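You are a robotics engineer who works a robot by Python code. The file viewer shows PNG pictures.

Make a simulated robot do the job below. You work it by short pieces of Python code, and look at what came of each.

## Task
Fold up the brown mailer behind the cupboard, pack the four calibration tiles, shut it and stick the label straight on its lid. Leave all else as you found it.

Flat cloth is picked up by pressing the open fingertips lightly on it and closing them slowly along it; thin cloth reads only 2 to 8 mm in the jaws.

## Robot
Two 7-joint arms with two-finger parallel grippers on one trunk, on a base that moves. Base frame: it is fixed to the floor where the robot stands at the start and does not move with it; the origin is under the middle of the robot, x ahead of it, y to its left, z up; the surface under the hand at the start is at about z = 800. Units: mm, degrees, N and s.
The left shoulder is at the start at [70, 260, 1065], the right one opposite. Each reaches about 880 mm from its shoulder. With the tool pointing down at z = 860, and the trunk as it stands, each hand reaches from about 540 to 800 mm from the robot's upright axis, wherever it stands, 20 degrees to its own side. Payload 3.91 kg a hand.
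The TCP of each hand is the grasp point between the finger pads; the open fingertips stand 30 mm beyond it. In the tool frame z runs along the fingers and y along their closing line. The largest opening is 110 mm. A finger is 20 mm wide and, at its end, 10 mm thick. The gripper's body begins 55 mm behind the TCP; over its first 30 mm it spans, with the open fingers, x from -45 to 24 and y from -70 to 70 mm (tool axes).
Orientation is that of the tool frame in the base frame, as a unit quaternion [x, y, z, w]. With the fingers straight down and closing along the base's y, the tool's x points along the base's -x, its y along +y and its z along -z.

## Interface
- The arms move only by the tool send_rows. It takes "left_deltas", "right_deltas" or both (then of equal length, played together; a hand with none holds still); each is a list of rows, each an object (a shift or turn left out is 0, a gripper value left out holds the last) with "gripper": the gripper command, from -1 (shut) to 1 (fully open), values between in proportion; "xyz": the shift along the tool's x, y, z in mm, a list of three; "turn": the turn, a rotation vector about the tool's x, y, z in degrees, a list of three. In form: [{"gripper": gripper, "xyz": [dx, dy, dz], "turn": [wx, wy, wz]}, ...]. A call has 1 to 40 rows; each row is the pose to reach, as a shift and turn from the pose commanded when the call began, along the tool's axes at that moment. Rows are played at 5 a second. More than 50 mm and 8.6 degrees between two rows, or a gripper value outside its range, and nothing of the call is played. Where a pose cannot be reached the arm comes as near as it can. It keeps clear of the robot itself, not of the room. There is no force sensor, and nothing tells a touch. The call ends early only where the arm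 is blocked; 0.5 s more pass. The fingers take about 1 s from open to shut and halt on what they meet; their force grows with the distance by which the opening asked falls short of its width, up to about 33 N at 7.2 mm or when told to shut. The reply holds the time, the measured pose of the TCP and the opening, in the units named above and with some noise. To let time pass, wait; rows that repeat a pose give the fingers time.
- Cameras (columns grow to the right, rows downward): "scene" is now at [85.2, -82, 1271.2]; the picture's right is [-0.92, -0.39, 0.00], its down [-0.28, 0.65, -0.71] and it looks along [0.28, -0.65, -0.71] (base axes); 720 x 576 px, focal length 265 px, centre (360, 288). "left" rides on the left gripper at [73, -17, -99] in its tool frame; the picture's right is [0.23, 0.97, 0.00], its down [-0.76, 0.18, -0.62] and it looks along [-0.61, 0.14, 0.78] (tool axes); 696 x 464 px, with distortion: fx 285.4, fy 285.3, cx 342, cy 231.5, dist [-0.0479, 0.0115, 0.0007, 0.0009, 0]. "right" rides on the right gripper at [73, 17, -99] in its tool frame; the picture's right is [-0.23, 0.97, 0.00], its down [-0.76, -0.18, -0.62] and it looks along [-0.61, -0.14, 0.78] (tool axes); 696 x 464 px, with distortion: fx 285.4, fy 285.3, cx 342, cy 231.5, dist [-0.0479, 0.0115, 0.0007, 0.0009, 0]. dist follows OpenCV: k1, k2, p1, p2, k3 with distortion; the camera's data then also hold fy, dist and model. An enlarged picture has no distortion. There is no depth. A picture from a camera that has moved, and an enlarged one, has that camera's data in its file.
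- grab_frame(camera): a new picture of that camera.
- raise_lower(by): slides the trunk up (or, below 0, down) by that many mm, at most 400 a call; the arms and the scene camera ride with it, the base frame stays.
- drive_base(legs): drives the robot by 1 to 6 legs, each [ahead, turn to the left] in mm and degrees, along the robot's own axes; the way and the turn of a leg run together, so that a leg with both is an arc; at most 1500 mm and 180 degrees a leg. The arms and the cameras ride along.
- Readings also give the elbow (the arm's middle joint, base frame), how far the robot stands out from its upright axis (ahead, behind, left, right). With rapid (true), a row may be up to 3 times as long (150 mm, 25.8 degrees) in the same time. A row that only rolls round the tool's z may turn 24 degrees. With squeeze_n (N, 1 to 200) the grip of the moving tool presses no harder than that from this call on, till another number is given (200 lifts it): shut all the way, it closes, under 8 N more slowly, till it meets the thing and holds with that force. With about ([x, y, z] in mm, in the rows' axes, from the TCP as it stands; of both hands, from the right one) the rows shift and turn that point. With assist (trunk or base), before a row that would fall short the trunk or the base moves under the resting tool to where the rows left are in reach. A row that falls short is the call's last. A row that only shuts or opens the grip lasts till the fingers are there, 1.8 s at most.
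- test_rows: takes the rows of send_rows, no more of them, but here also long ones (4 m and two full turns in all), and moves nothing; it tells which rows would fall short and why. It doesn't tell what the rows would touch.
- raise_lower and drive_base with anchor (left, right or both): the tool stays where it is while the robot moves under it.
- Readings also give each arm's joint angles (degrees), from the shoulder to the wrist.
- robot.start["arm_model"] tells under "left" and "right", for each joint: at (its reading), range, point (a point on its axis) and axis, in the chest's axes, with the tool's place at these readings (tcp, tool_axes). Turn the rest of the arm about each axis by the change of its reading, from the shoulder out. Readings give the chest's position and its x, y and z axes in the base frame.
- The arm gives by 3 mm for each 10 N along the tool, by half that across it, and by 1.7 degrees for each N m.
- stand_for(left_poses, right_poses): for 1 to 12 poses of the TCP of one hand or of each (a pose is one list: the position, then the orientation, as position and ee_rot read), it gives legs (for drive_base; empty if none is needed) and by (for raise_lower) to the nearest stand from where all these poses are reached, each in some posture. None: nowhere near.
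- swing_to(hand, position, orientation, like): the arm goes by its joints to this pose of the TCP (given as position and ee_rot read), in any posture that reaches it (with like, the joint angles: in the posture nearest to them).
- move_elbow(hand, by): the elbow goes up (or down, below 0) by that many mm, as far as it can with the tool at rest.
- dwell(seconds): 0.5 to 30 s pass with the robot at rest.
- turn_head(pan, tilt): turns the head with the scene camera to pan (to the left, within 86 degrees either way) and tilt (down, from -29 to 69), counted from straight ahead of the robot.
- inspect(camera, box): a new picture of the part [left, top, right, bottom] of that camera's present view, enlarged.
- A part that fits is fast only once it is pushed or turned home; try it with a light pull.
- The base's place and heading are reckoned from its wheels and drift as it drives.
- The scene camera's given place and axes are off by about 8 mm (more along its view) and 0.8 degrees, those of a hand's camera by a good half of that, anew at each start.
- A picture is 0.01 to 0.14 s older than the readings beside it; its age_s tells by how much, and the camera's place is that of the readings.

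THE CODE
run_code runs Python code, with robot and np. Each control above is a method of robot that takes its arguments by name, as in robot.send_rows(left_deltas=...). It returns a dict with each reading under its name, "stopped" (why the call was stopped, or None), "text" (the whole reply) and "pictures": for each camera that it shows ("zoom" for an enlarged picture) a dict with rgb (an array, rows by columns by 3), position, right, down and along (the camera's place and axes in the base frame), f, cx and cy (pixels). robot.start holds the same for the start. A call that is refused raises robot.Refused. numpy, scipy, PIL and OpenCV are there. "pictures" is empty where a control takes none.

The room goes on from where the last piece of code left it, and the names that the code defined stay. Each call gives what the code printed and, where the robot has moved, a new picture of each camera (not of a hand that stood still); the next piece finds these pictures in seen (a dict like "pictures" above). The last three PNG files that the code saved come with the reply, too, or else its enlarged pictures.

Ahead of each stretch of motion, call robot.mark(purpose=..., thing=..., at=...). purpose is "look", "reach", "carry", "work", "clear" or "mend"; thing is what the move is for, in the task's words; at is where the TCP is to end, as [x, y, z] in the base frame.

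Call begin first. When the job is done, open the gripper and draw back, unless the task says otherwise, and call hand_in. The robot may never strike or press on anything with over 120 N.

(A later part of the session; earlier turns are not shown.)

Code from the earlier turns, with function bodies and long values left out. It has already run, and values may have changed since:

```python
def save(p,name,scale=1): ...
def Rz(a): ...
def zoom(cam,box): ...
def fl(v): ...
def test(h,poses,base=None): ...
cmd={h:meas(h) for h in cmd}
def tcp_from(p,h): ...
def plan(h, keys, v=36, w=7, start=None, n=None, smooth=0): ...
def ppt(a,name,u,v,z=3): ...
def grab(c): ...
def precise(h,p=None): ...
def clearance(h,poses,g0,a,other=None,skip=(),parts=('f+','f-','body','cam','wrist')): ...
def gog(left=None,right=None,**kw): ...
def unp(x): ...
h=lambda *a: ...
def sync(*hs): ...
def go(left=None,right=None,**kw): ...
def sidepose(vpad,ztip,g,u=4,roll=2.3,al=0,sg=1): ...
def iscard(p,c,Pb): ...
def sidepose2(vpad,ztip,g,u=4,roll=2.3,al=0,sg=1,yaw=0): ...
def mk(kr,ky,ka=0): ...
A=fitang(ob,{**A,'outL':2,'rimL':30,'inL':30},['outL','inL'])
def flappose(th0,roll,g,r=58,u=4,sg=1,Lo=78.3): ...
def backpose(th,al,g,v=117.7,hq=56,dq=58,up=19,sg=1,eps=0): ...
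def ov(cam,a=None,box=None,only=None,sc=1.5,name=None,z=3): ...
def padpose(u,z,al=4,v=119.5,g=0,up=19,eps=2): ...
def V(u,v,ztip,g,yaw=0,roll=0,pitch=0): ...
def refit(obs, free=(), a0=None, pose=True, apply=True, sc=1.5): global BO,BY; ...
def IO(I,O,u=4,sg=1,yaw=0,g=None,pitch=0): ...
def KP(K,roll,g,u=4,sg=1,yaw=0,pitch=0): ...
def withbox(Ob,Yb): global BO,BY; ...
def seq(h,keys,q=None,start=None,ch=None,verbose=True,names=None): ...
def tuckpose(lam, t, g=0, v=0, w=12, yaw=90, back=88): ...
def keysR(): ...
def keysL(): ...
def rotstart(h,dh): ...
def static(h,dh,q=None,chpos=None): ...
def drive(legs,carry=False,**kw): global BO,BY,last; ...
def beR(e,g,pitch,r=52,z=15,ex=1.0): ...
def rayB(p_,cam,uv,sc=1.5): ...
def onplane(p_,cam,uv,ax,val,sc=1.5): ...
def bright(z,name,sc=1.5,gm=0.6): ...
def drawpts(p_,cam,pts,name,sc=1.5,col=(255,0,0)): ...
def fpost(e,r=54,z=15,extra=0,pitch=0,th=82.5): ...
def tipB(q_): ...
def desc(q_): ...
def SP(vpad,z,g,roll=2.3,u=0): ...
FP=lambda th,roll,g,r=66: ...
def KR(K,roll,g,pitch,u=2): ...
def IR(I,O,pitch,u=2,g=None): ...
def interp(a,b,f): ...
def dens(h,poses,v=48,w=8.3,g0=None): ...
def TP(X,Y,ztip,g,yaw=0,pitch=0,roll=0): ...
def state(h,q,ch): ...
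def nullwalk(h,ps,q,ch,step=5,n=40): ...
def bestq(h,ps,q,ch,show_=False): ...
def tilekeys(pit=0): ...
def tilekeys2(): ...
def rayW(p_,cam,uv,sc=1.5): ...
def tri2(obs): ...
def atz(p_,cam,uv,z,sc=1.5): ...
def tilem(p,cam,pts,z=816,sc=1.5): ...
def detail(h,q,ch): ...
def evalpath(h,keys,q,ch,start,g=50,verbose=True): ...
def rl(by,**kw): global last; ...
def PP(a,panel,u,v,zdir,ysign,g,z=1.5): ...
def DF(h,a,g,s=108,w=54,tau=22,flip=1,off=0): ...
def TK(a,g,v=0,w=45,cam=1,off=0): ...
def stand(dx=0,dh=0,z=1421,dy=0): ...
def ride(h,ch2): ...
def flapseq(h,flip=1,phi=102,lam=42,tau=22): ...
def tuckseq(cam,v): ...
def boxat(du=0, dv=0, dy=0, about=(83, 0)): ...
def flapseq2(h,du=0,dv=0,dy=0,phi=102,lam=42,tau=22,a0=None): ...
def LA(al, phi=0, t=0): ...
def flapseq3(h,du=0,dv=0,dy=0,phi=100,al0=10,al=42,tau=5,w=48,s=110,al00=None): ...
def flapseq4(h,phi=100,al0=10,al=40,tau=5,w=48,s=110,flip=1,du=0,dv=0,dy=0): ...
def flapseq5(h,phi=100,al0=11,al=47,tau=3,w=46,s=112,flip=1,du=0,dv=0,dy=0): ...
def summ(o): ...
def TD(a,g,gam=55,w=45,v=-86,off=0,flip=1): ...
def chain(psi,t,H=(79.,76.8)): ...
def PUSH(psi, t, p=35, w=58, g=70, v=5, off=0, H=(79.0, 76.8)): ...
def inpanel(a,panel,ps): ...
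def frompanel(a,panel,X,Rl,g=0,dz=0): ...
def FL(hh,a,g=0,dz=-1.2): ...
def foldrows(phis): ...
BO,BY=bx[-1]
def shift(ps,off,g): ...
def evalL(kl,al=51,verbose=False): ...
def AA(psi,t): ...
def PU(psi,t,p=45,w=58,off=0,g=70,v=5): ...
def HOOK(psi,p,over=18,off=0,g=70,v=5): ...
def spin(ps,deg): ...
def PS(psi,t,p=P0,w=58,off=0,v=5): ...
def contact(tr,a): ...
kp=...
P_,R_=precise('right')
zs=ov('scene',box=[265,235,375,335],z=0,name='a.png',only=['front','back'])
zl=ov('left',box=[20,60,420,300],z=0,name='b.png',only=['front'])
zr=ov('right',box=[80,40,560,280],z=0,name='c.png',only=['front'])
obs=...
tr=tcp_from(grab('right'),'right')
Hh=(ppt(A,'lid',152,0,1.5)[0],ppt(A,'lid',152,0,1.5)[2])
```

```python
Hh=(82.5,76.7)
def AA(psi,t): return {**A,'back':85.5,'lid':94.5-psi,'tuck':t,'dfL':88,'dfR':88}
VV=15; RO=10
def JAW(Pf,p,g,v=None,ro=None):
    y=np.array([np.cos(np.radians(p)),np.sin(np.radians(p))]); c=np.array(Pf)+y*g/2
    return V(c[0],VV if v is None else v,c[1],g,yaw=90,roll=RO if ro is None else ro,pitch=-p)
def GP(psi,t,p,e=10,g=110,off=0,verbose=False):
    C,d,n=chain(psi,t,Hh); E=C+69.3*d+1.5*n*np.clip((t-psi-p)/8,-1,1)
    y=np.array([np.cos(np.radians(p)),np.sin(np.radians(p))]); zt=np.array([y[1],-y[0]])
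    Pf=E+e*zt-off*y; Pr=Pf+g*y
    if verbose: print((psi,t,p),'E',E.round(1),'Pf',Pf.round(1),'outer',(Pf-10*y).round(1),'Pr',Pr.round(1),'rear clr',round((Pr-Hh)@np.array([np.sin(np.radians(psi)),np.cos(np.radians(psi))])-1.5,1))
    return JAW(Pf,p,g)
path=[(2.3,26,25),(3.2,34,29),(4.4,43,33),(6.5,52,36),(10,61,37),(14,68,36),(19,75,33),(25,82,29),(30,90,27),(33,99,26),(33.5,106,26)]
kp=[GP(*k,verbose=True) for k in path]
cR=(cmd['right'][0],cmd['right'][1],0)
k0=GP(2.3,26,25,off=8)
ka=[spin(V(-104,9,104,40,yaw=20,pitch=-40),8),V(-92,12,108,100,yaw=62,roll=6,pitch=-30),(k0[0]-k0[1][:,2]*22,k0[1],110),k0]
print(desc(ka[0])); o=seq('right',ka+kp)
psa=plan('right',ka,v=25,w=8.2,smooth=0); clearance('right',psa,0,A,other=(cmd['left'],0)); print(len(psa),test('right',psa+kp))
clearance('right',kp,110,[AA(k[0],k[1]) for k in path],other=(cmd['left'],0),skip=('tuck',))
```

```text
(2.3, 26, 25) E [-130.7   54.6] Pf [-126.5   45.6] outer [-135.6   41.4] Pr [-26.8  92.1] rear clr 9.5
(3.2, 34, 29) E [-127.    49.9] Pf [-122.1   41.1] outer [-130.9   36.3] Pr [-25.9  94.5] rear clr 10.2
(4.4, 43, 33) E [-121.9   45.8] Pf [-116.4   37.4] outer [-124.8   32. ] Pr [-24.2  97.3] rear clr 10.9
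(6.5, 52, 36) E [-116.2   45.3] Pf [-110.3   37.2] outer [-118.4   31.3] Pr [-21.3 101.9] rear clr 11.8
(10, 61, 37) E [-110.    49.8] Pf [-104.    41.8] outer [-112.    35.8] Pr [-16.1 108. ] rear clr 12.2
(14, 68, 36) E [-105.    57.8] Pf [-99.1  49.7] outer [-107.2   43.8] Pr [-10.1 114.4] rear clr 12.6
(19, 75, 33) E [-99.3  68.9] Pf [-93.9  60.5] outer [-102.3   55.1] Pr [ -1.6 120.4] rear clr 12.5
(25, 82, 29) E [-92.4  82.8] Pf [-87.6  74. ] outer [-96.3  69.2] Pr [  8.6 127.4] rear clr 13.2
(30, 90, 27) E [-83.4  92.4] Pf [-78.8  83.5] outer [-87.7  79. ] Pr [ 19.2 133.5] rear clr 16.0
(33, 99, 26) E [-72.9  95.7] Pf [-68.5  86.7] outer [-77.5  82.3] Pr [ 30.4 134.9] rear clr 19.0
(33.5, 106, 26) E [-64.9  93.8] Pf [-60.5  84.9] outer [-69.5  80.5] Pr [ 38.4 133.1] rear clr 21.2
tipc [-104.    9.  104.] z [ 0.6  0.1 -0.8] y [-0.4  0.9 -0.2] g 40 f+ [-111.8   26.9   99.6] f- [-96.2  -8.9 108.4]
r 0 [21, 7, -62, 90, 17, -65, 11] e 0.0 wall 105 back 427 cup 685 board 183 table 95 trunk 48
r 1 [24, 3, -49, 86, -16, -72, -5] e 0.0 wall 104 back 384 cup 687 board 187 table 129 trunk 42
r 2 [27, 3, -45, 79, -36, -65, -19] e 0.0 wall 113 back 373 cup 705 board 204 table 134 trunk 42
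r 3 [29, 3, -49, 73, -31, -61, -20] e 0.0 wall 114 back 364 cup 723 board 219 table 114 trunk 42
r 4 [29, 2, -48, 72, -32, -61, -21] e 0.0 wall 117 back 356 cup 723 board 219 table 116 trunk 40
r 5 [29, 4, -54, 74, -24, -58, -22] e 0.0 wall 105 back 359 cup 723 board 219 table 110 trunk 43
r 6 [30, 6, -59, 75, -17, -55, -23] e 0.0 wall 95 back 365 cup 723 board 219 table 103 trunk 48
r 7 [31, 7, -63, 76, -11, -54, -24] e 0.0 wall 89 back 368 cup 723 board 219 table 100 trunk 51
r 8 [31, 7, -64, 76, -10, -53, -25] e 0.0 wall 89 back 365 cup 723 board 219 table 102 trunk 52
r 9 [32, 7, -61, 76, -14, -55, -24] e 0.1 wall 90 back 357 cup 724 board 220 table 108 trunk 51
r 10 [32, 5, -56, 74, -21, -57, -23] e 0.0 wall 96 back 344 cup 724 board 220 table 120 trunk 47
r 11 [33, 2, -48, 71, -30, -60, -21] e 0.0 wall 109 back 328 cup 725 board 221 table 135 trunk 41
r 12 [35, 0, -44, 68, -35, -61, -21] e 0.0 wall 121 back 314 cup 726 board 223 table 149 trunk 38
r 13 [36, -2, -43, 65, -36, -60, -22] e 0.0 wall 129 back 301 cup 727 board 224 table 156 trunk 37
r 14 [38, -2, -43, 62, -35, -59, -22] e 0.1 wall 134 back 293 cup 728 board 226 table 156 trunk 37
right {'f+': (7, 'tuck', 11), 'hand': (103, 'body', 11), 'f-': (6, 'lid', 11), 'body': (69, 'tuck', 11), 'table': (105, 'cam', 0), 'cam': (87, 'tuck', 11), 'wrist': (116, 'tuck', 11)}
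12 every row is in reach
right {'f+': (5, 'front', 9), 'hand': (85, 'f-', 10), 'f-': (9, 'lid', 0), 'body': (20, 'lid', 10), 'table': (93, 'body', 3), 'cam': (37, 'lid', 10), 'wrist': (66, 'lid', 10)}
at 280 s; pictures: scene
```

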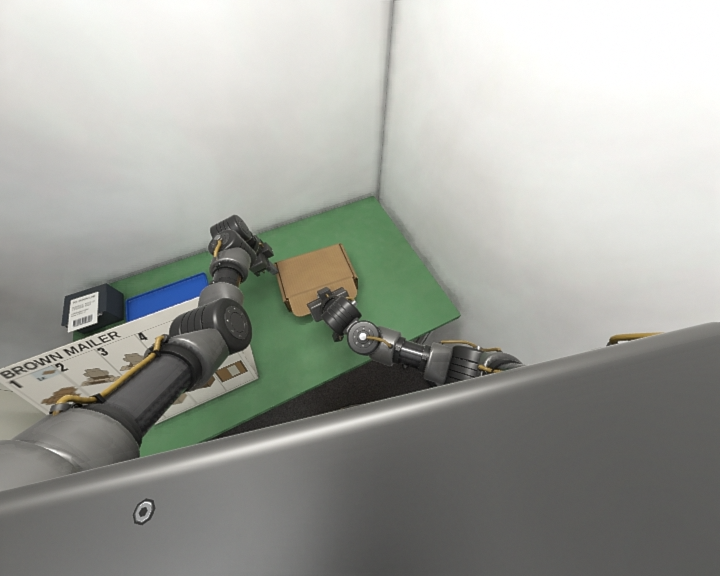

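```python
robot.mark(purpose='mend',thing='tuck flap: new grip astride the lid corner',at=fl(k0[0]))
psa=plan('right',ka[:3],v=25,w=8.2)
cL=cmd['left']; pL=[(cL[0]+[0,0,-6.5*min(1,(i+1)/5)],cL[1],0) for i in range(len(psa))]
rr=gog(left=pL,right=psa); precise('right'); precise('left')
z_=ov('scene',box=[255,215,385,335],z=0,only=['lid','tuck','front']); pr=ov('right',only=['lid','tuck','front'],z=0); pl=ov('left',only=['lid','tuck','front','rimL'],z=0)
```

```text
left: P[ 565.9 -372.   904.6] box[ 40.  129.7 104.6] err[ 1.4  0.5 14. ] rot[-0.8 -0.8 -0.1] open 0.1 q[42, -10, 13, 41, 8, -80, -92] elbowT[ 343. -141. 1165.]
right: P[ 392.4 -450.   912.8] box[-106.1    7.9  112.8] err[-0.6  1.9  0.9] rot[ 0.4 -0.2  0.2] open 110.1 q[26, 3, -45, 79, -36, -65, -19] elbowT[ 151. -570. 1094.]
t 283.4 chest [-92.8, -244.8, 1422.5] base [-87.6, -244.1, -24.8] stopped None
["left joints allow a turn about the tool's z of: [140.0, -300.0]", "right joints allow a turn about the tool's z of: [80.0, -250.0]"]
right true-cmd (box) [-0.5, 0.48, 1.01] rot [0.09, -0.23, 0.23] box [-106.1    6.5  112.9]
left true-cmd (box) [2.22, 0.79, 13.94] rot [-0.87, -0.81, 0.04] box [ 40.7 130.  104.5]
at 283 s; pictures: scene, right, ov_scene.png, ov_right.png, ov_left.png
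```

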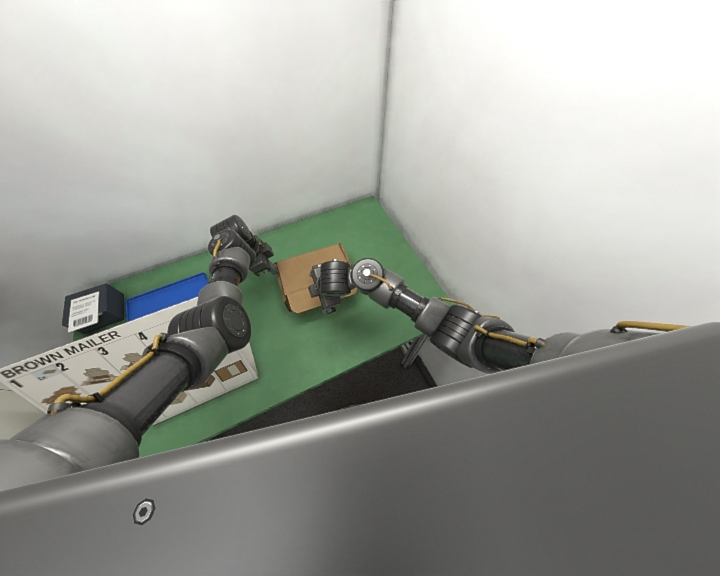

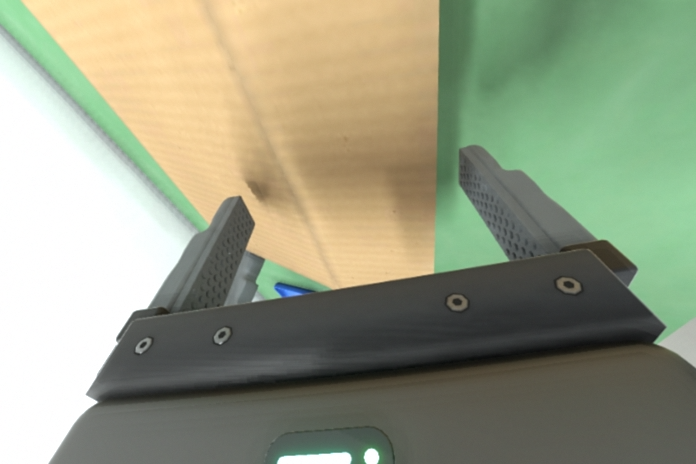

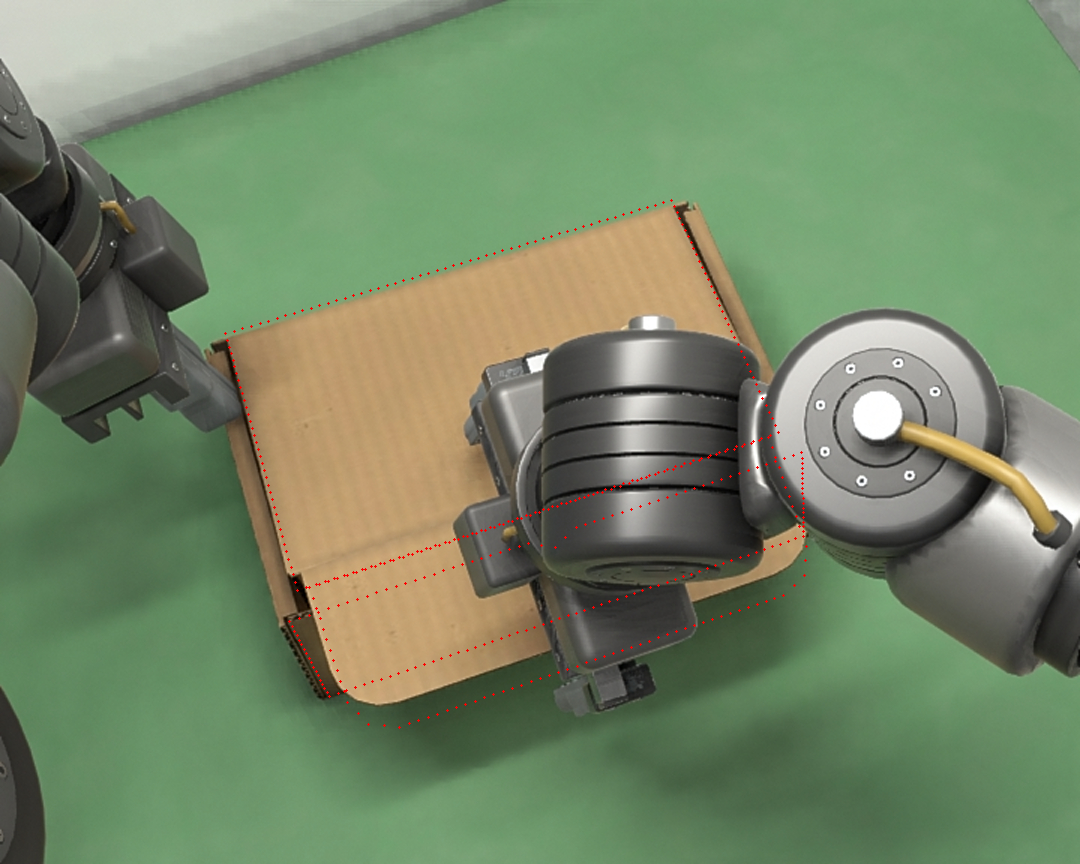

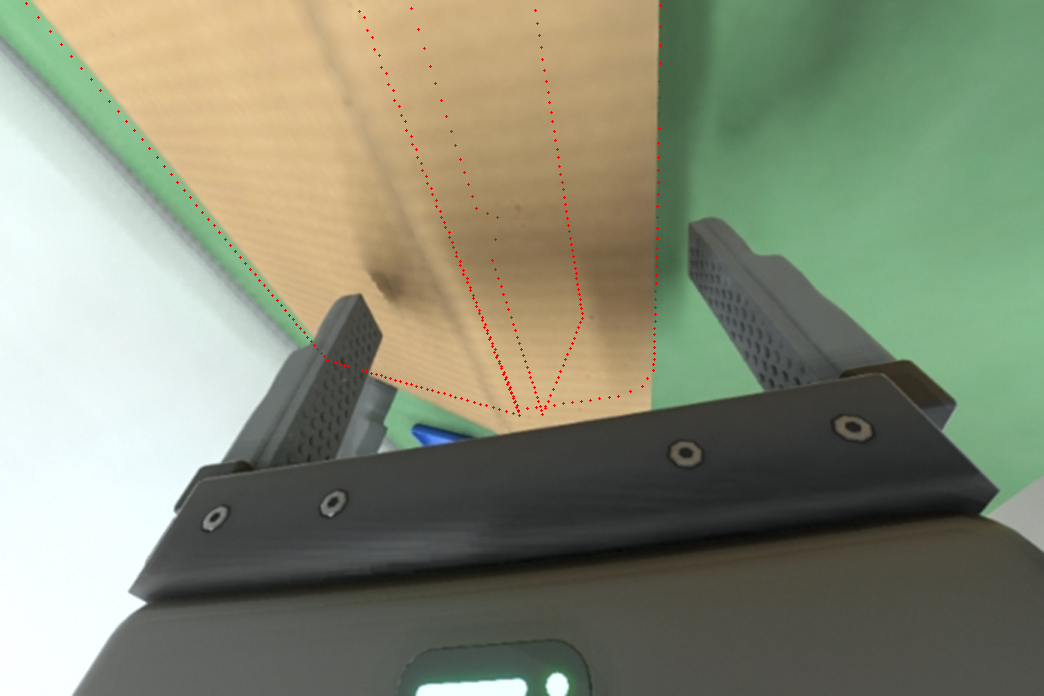

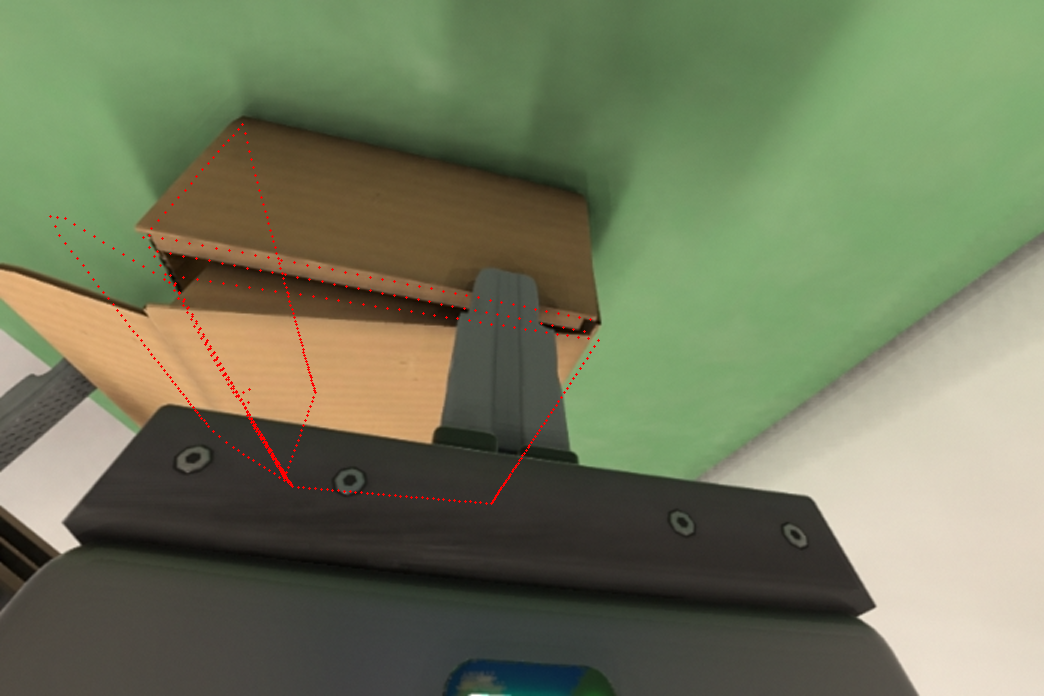

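```python
obs=[('left',pl,'lid',302,110.5,0,(146,313)),('scene',z_,'lid',302,110.5,0,(289,578)),('scene',z_,'tuck',371.3,88,0,(380,706)),('left',pl,'tuck',354,105.3,3,(16,268))]
refit(obs,free=('lid','tuck'),pose=False); print(180-A['back']-A['lid'])
for uv in [(659,100),(655,250),(651,380)]:
    o_,d_=rayB(pr,'right',uv); C_=ppt(A,'lid',302,0,1.5)
    s_=np.linspace(60,400,2000); P_=o_+s_[:,None]*d_; rr_=np.hypot(P_[:,0]-C_[0],P_[:,2]-C_[2]); i=np.where(np.abs(rr_-69.3)<0.15)[0]; print([P_[j].round(1).tolist() for j in i[[0,-1]]] if len(i) else None)
print(ppt(A,'tuck',371.3,0,0))
pr=ov('right',only=['lid','tuck','front'],z=0); pl=ov('left',only=['lid','tuck','front','rimL'],z=0)
```

```text
shift u,v,yaw [-0. -0.  0.] {'lid': 85.4, 'tuck': 19.6} res [1.2, -0.8, -0.9, -3.9, 2.9, -1.5, -1.8, -2.9]
8.272599587925527
None
None
None
[-135.3    0.    86.2]
at 283 s; pictures: ov_right.png, ov_left.png
```

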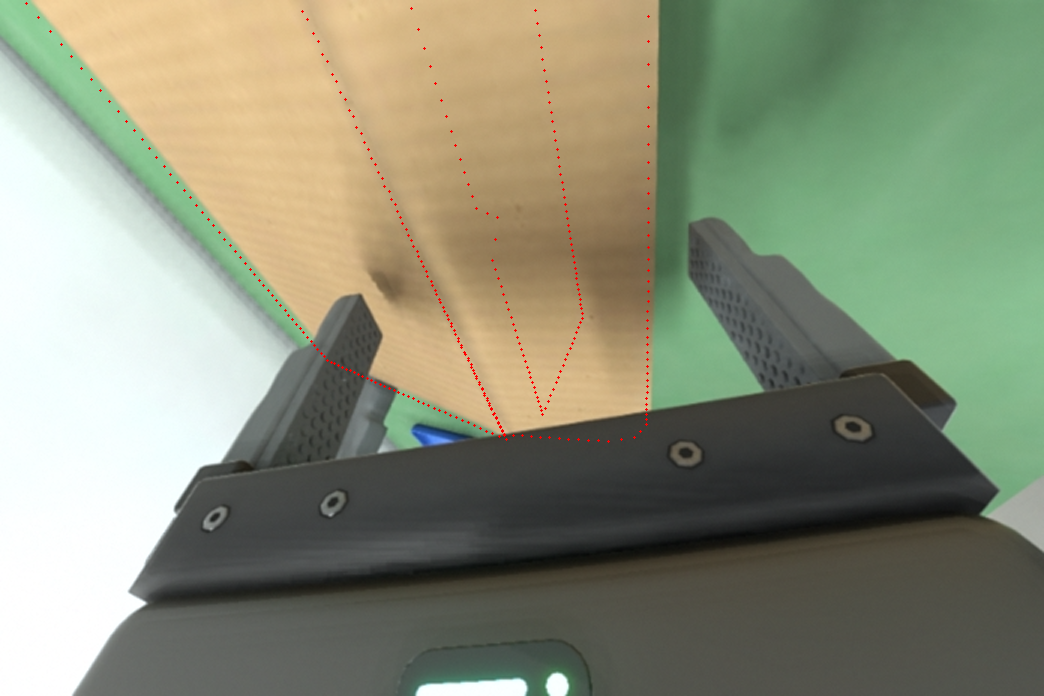

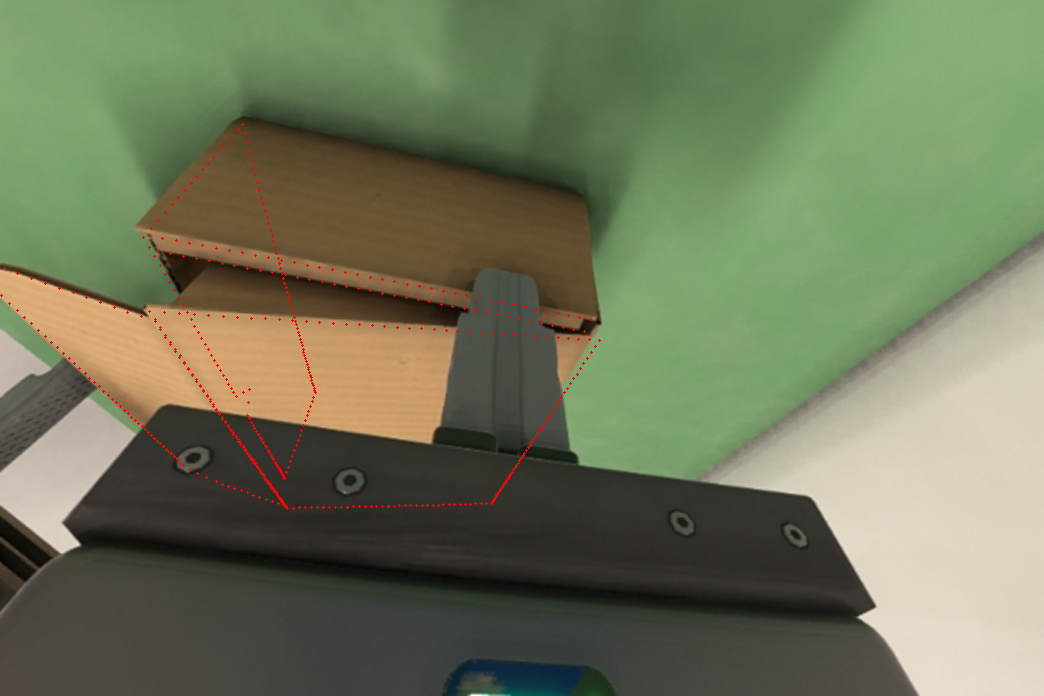

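```python
def GPH(H_,*a,**k):
    global Hh
    Hh=(H_,76.8); return GP(*a,**k)
path=[(80,8.3,20,17,12,6),(80,8.3,20,15,11,0),(81,8.3,26,19,10,0),(82,8.3,32,23,10,0),(82.5,8.3,38,27,10,0),(83,8.3,44,31,10,0),(83,8.4,50,34,10,0),(83,9,56,36,10,0),(83,11,62,37,10,0)]
kp=[GPH(H_,ps_,t_,p_,e=e_,off=o_,verbose=True) for H_,ps_,t_,p_,e_,o_ in path]
kp=[(k[0]-Rz(BY)@np.array([-0.5,0,1.0]),k[1],k[2]) for k in kp]
print(desc((cmd['right'][0],cmd['right'][1],110)))
ps=dens('right',kp,g0=110); print(len(ps),test('right',ps)); o=seq('right',kp)
```

```text
(8.3, 20, 17) E [-136.1   83.4] Pf [-138.3   70.2] outer [-147.9   67.3] Pr [-33.1 102.4] rear clr 7.5
(8.3, 20, 15) E [-136.2   83.8] Pf [-133.3   73.2] outer [-143.    70.6] Pr [-27.1 101.6] rear clr 7.6
(8.3, 26, 19) E [-133.4   77.2] Pf [-130.1   67.7] outer [-139.6   64.4] Pr [-26.1 103.5] rear clr 9.5
(8.3, 32, 23) E [-129.9   70.7] Pf [-126.    61.5] outer [-135.2   57.6] Pr [-24.8 104.5] rear clr 10.5
(8.3, 38, 27) E [-126.4   64.6] Pf [-121.8   55.6] outer [-130.7   51.1] Pr [-23.8 105.6] rear clr 11.6
(8.3, 44, 31) E [-122.2   58.7] Pf [-117.1   50.2] outer [-125.6   45. ] Pr [-22.8 106.8] rear clr 12.9
(8.4, 50, 34) E [-118.2   53.8] Pf [-112.6   45.5] outer [-120.9   39.9] Pr [-21.4 107. ] rear clr 13.1
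(9, 56, 36) E [-113.5   50.6] Pf [-107.6   42.5] outer [-115.7   36.6] Pr [-18.6 107.2] rear clr 12.6
(11, 62, 37) E [-109.    52.5] Pf [-103.    44.5] outer [-111.    38.5] Pr [-15.2 110.7] rear clr 13.1
tipc [-93.1  11.2  85.1] z [ 0.4  0.2 -0.9] y [-0.9  0.  -0.4] g 110 f+ [-142.9   11.2   61.8] f- [-43.2  11.2 108.3]
9 every row is in reach
r 0 [29, -4, -33, 70, -48, -70, -19] e 0.0 wall 133 back 348 cup 724 board 220 table 140 trunk 28
r 1 [30, -5, -31, 66, -50, -71, -19] e 0.0 wall 153 back 338 cup 724 board 220 table 147 trunk 26
r 2 [30, -3, -36, 70, -44, -67, -19] e 0.0 wall 143 back 342 cup 724 board 220 table 142 trunk 28
r 3 [29, 0, -43, 73, -37, -64, -20] e 0.0 wall 128 back 348 cup 724 board 220 table 134 trunk 34
r 4 [29, 3, -49, 75, -30, -61, -21] e 0.0 wall 113 back 353 cup 724 board 220 table 125 trunk 40
r 5 [30, 5, -55, 76, -22, -58, -22] e 0.0 wall 101 back 359 cup 723 board 219 table 117 trunk 45
r 6 [30, 7, -60, 77, -16, -56, -24] e 0.0 wall 93 back 363 cup 723 board 219 table 109 trunk 49
r 7 [31, 7, -62, 76, -12, -54, -24] e 0.0 wall 90 back 365 cup 723 board 219 table 105 trunk 51
r 8 [31, 7, -63, 76, -10, -54, -25] e 0.0 wall 89 back 363 cup 723 board 219 table 105 trunk 52
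at 283 s; pictures: scene
```

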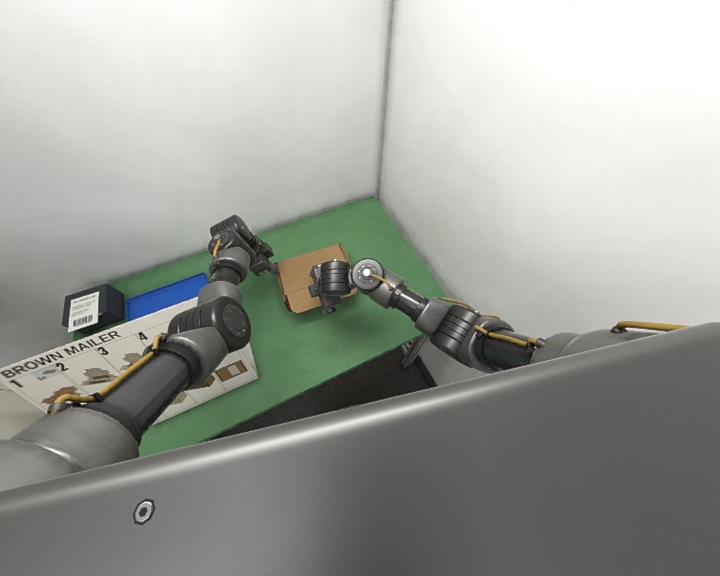

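```python
path=[(80,8.3,20,22,14,4),(80,8.3,20,20,11,0),(81,8.3,26,21,10,0),(82,8.3,32,24,10,0),(82.5,8.3,38,27,10,0),(83,8.3,44,31,10,0),(83,8.4,50,34,10,0),(83,9,56,36,10,0)]
kp=[GPH(H_,ps_,t_,p_,e=e_,off=o_) for H_,ps_,t_,p_,e_,o_ in path]
kp=[(k[0]-Rz(BY)@np.array([-0.5,0,1.0]),k[1],k[2]) for k in kp]
robot.mark(purpose='work',thing='tuck flap of the lid, folding it in',at=fl(GP(33.5,106,26)[0]))
rr=gog(right=kp); precise('right'); precise('left')
A.update({'back':85,'lid':95-9,'tuck':56})
z_=ov('scene',box=[255,215,385,335],z=0,only=['lid','tuck','front']); pr=ov('right',only=['lid','tuck','front'],z=0); pl=ov('left',only=['lid','tuck','front','rimL'],z=0)
```

```text
left: P[ 566.  -371.9  904.6] box[ 40.  129.9 104.6] err[ 1.5  0.7 14. ] rot[-0.6 -0.7 -0.1] open 0.1 q[42, -10, 13, 41, 8, -80, -92] elbowT[ 343. -141. 1165.]
right: P[ 419.3 -453.7  899.7] box[-79.2  11.6  99.7] err[0.8 1.8 2. ] rot[-0.  -0.2  0.2] open 110.1 q[31, 7, -62, 76, -12, -54, -24] elbowT[ 165. -591. 1106.]
t 285.6 chest [-92.8, -244.7, 1422.5] base [-87.6, -244.1, -24.8] stopped None
["right joints allow a turn about the tool's z of: [80.0, -240.0]"]
right true-cmd (box) [1.29, 0.68, 0.81] rot [-0.22, -0.12, 0.28] box [-78.7  10.5  98.6]
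left true-cmd (box) [2.3, 0.92, 13.94] rot [-0.87, -0.82, 0.04] box [ 40.8 130.1 104.5]
at 286 s; pictures: scene, right, ov_scene.png, ov_right.png, ov_left.png
```

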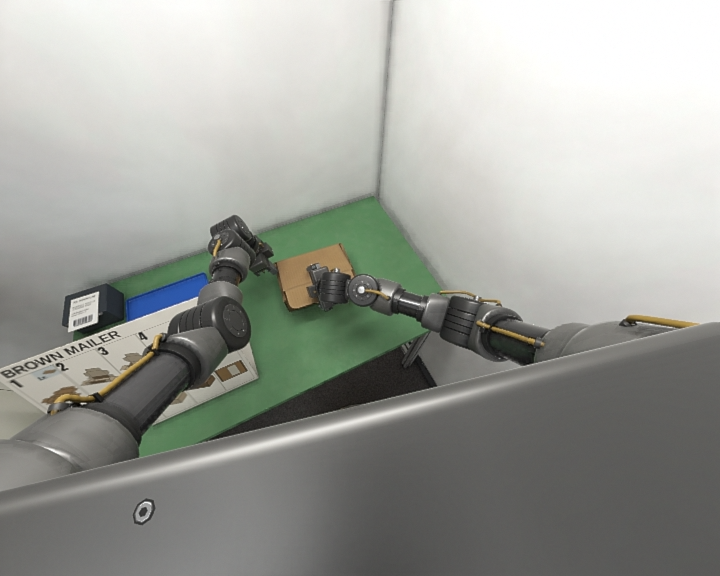

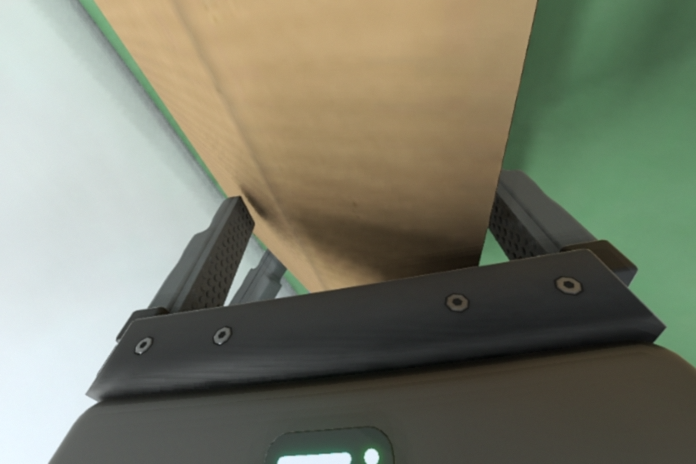

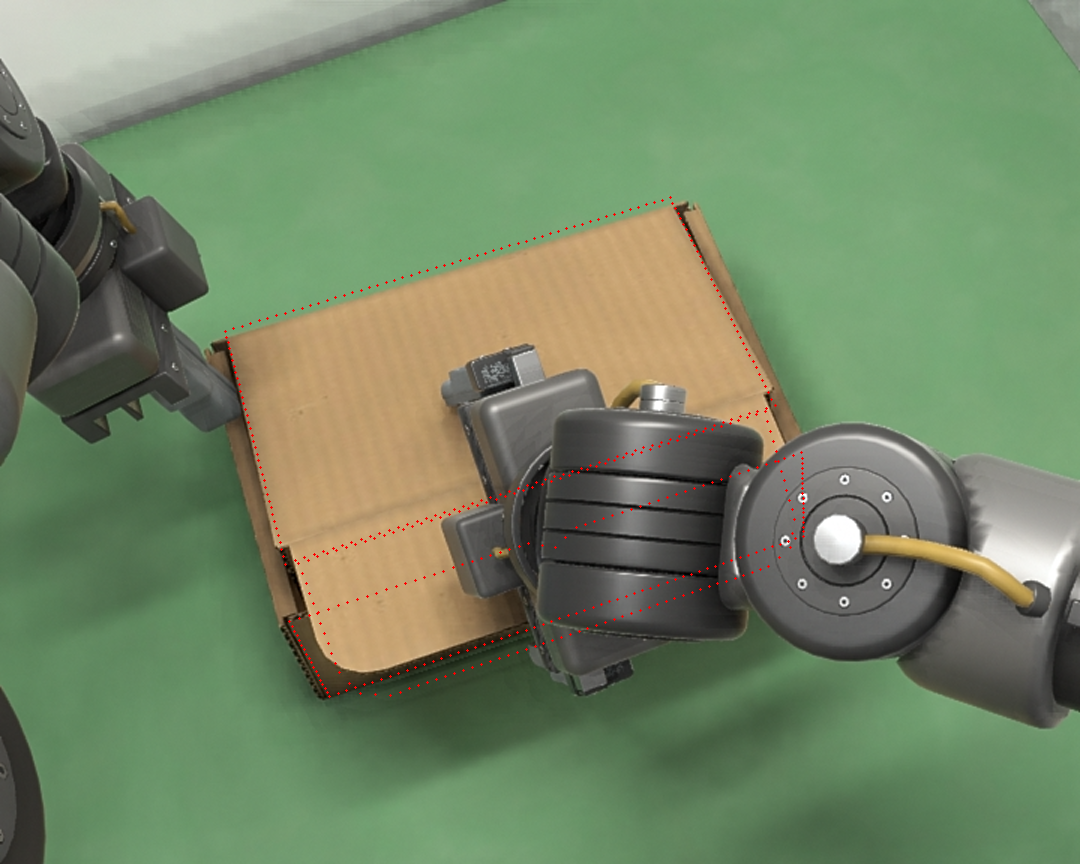

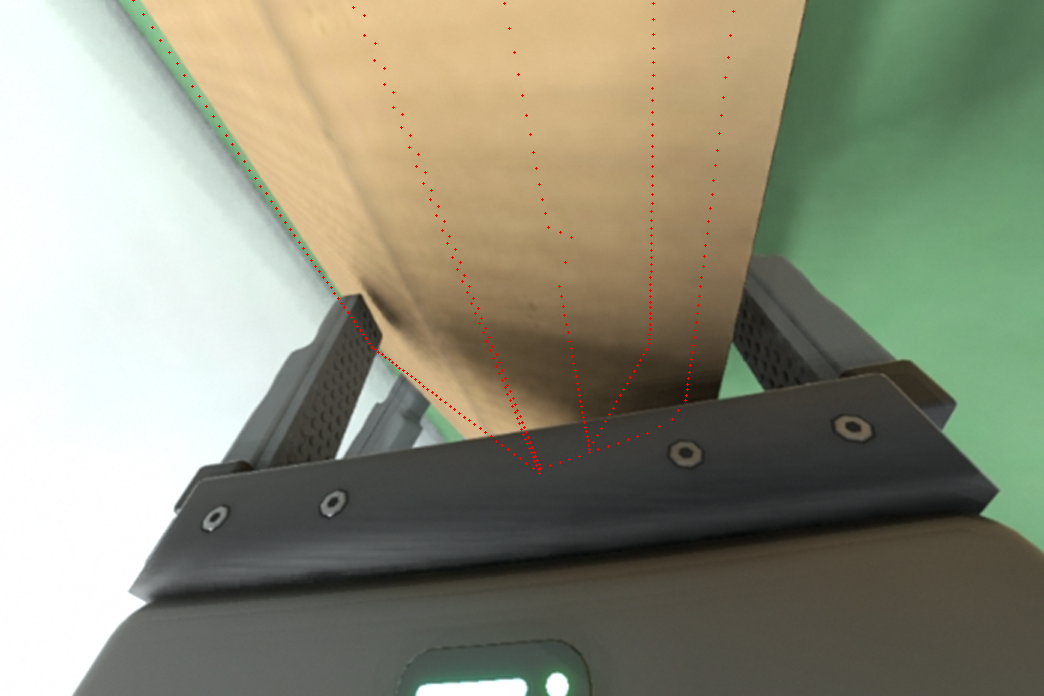

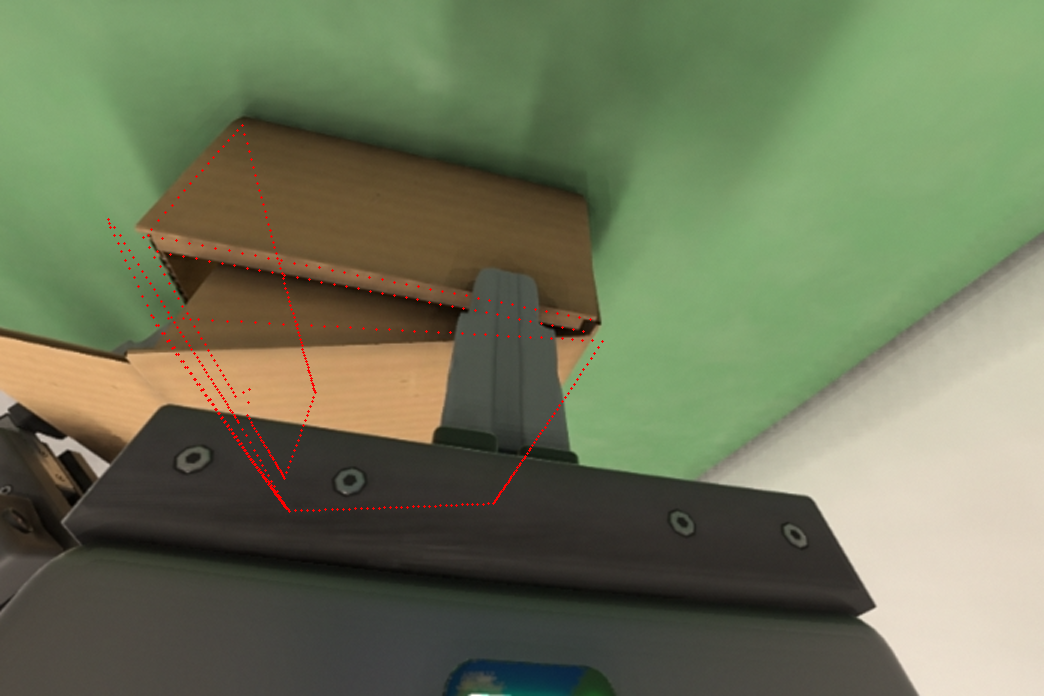

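```python
obs=[('left',pl,'lid',302,110.5,0,(128,353)),('scene',z_,'lid',302,110.5,0,(279,549)),('scene',z_,'lid',302,-110.5,0,(773,393)),('scene',z_,'tuck',371.3,88,0,(362,673)),('scene',z_,'tuck',354,105.3,0,(320,646))]
A['back']=86.8
refit(obs,free=('lid','tuck'),pose=False); print(180-A['back']-A['lid'],ppt(A,'tuck',371.3,0,0),ppt(A,'lid',152,0,1.5))
pr=ov('right',only=['lid','tuck'],z=0)
VV=30; RO=12
def POST(Pc,p):
    y=np.array([np.cos(np.radians(p)),np.sin(np.radians(p))]); c=np.array(Pc)-10*y
    return V(c[0],VV,c[1],0,yaw=90,roll=RO,pitch=-p)
def FACE(H_,psi,t,p,w,off=0):
    C,d,n=chain(psi,t,(H_,76.8)); Pc=C+w*d+(1.5+off)*n; return POST(Pc,p),Pc
def EDGE(H_,psi,t,p,e=12,off=0):
    C,d,n=chain(psi,t,(H_,76.8)); E=C+69.3*d+1.5*n; y=np.array([np.cos(np.radians(p)),np.sin(np.radians(p))]); Pc=E+e*np.array([y[1],-y[0]])-off*y; return POST(Pc,p),Pc
kA=[FACE(80.5,13.5,20,12,55,off=8),FACE(80.5,11,20,11,55),FACE(80.5,6,20,10,55),FACE(80.5,2,22,9,56),FACE(81,2.8,32,8,58),FACE(82,4,42,7,61),FACE(82,4.2,43,6,68),EDGE(82,4.4,44,6,e=5),EDGE(82.5,4.8,45,6,e=12)]
kB=[EDGE(83,ps_,t_,p_) for ps_,t_,p_ in ((7.5,51,7),(11,60,8),(16,70,8),(22,79,8),(28,87,8),(33,96,8),(36,108,9),(38,121,10))]
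for k in kA+kB: print(k[1].round(1))
cR=(cmd['right'][0],cmd['right'][1],110)
ka=[shift(cR,34,110),shift(cR,70,100),JAW((-133,122),24,50,v=22),kA[0][0]]
o=seq('right',ka+[k[0] for k in kA[1:]+kB])
psa=plan('right',ka,v=30,w=7); clearance('right',psa,110,A,other=(cmd['left'],0)); print(len(psa),test('right',psa+[k[0] for k in kA[1:]+kB]))
for k in psa: print(desc(k))
```

```text
shift u,v,yaw [-0.  0. -0.] {'lid': 79.1, 'tuck': 73.8} res [0.5, -0.4, -1.0, -0.9, 0.1, -2.6, 8.6, -2.9, 4.4, 0.7]
14.142844080901526 [-101.1    0.    54.5] [80.7  0.  76.9]
[-121.1  115. ]
[-121.3   98.3]
[-122.4   80.6]
[-122.5   64.3]
[-120.2   57.1]
[-116.6   50.9]
[-121.5   46.3]
[-121.4   40.3]
[-119.6   33.8]
[-115.6   37.9]
[-109.2   42.2]
[-101.5   51.1]
[-93.4  63.8]
[-84.7  76.7]
[-73.9  85.5]
[-59.3  87.7]
[-43.1  88.7]
r 0 [29, 10, -60, 86, -15, -60, -23] e 0.1 wall 75 back 375 cup 726 board 222 table 118 trunk 56
r 1 [26, 11, -56, 95, -20, -67, -21] e 0.0 wall 66 back 396 cup 730 board 230 table 146 trunk 61
r 2 [21, -3, -30, 88, -49, -76, -20] e 0.0 wall 108 back 387 cup 718 board 220 table 171 trunk 29
r 3 [20, -14, -14, 79, -60, -87, -23] e 0.0 wall 186 back 382 cup 710 board 211 table 178 trunk 7
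r 4 [21, -12, -18, 76, -57, -83, -22] e 0.0 wall 190 back 380 cup 710 board 210 table 163 trunk 8
r 5 [22, -10, -21, 73, -54, -80, -23] e 0.0 wall 187 back 379 cup 710 board 210 table 147 trunk 12
r 6 [23, -9, -23, 69, -51, -77, -23] e 0.0 wall 185 back 378 cup 710 board 209 table 131 trunk 15
r 7 [24, -9, -24, 66, -50, -75, -24] e 0.1 wall 184 back 373 cup 710 board 209 table 125 trunk 16
r 8 [25, -9, -24, 63, -49, -74, -25] e 0.1 wall 184 back 368 cup 711 board 208 table 120 trunk 15
r 9 [25, -9, -24, 62, -50, -74, -25] e 0.0 wall 184 back 369 cup 711 board 208 table 117 trunk 15
r 10 [25, -9, -25, 61, -48, -73, -25] e 0.1 wall 183 back 370 cup 711 board 208 table 111 trunk 15
r 11 [26, -9, -26, 60, -47, -71, -26] e 0.0 wall 181 back 369 cup 711 board 207 table 104 trunk 16
r 12 [26, -8, -27, 60, -46, -71, -26] e 0.0 wall 179 back 367 cup 711 board 208 table 106 trunk 17
r 13 [26, -8, -27, 61, -46, -70, -26] e 0.0 wall 178 back 362 cup 711 board 208 table 109 trunk 17
r 14 [27, -9, -26, 60, -47, -72, -26] e 0.0 wall 179 back 355 cup 712 board 208 table 115 trunk 17
r 15 [28, -10, -24, 60, -49, -73, -26] e 0.1 wall 182 back 347 cup 712 board 209 table 126 trunk 16
r 16 [30, -11, -22, 60, -50, -75, -25] e 0.1 wall 185 back 338 cup 713 board 209 table 139 trunk 15
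r 17 [31, -11, -21, 58, -50, -76, -26] e 0.1 wall 186 back 327 cup 714 board 210 table 150 trunk 15
r 18 [34, -11, -22, 55, -48, -73, -27] e 0.0 wall 185 back 315 cup 714 board 211 table 154 trunk 16
r 19 [36, -11, -24, 52, -45, -70, -29] e 0.0 wall 183 back 300 cup 716 board 212 table 155 trunk 19
right {'f+': (25, 'tuck', 0), 'hand': (100, 'f-', 0), 'f-': (21, 'lid', 0), 'body': (75, 'tuck', 0), 'table': (120, 'body', 0), 'cam': (94, 'tuck', 0), 'wrist': (122, 'tuck', 0)}
6 every row is in reach
tipc [-79.4  10.   96.9] z [ 0.6  0.2 -0.8] y [-0.8 -0.  -0.6] g 110 f+ [-123.9   10.    64.6] f- [-34.9  10.  129.2]
tipc [-96.1   5.  119.9] z [ 0.6  0.2 -0.8] y [-0.8 -0.  -0.6] g 100 f+ [-136.6    5.    90.5] f- [-55.7   5.  149.3]
tipc [-105.3    9.   130.3] z [ 0.5  0.2 -0.8] y [-0.8  0.  -0.5] g 50 f+ [-126.5    9.   117. ] f- [-84.2   9.  143.6]
tipc [-109.3   19.6  131.8] z [ 0.4  0.2 -0.9] y [-0.9  0.  -0.4] g 50 f+ [-131.8   19.6  121. ] f- [-86.7  19.6 142.5]
tipc [-119.2   25.5  123.6] z [ 0.3  0.2 -0.9] y [-0.9  0.  -0.3] g 0 f+ [-119.2   25.5  123.6] f- [-119.2   25.5  123.6]
tipc [-130.9   30.   113. ] z [ 0.2  0.2 -1. ] y [-1.   0.  -0.2] g 0 f+ [-130.9   30.   113. ] f- [-130.9   30.   113. ]
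at 286 s; pictures: scene, ov_right.png
```

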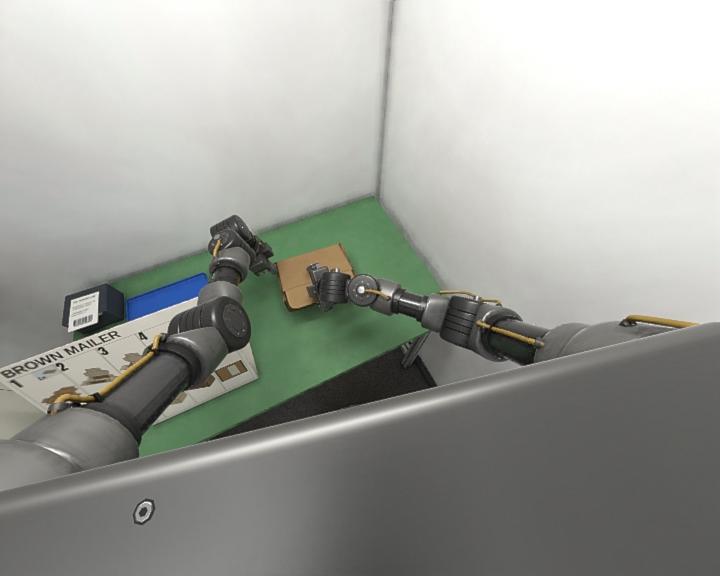

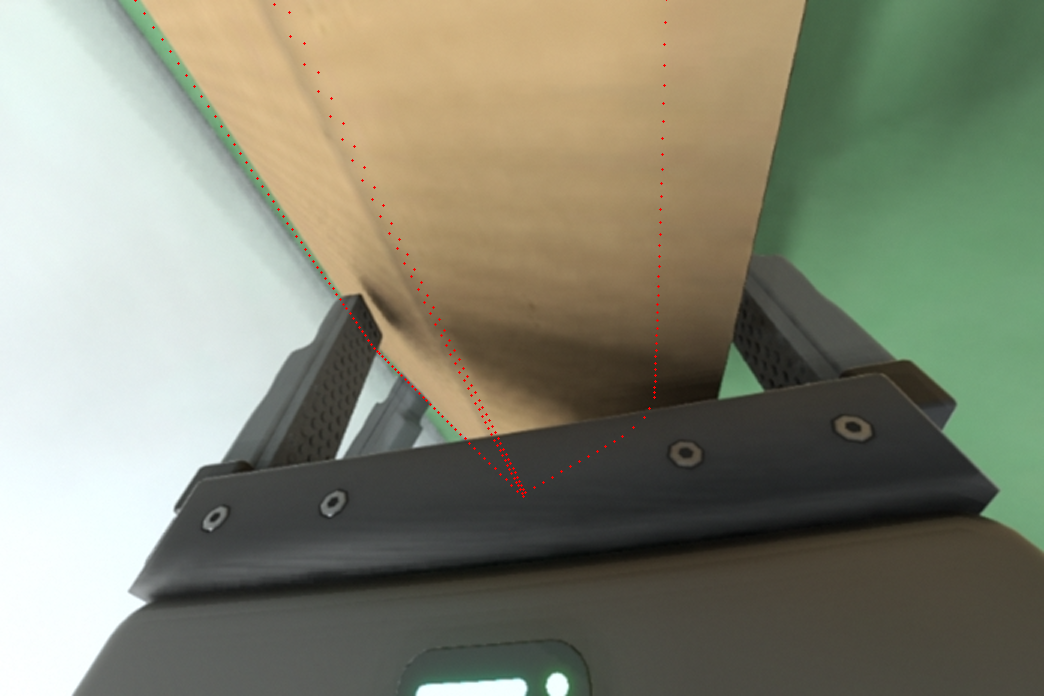

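```python
pr=grab('right'); pl=grab('left'); psn=zoom('scene',[255,215,385,335])
save(pr,'r.png',1.5); save(pl,'l.png',1.5); save(psn,'s.png',1.5)
```

```text
at 286 s; pictures: r.png, l.png, s.png
```

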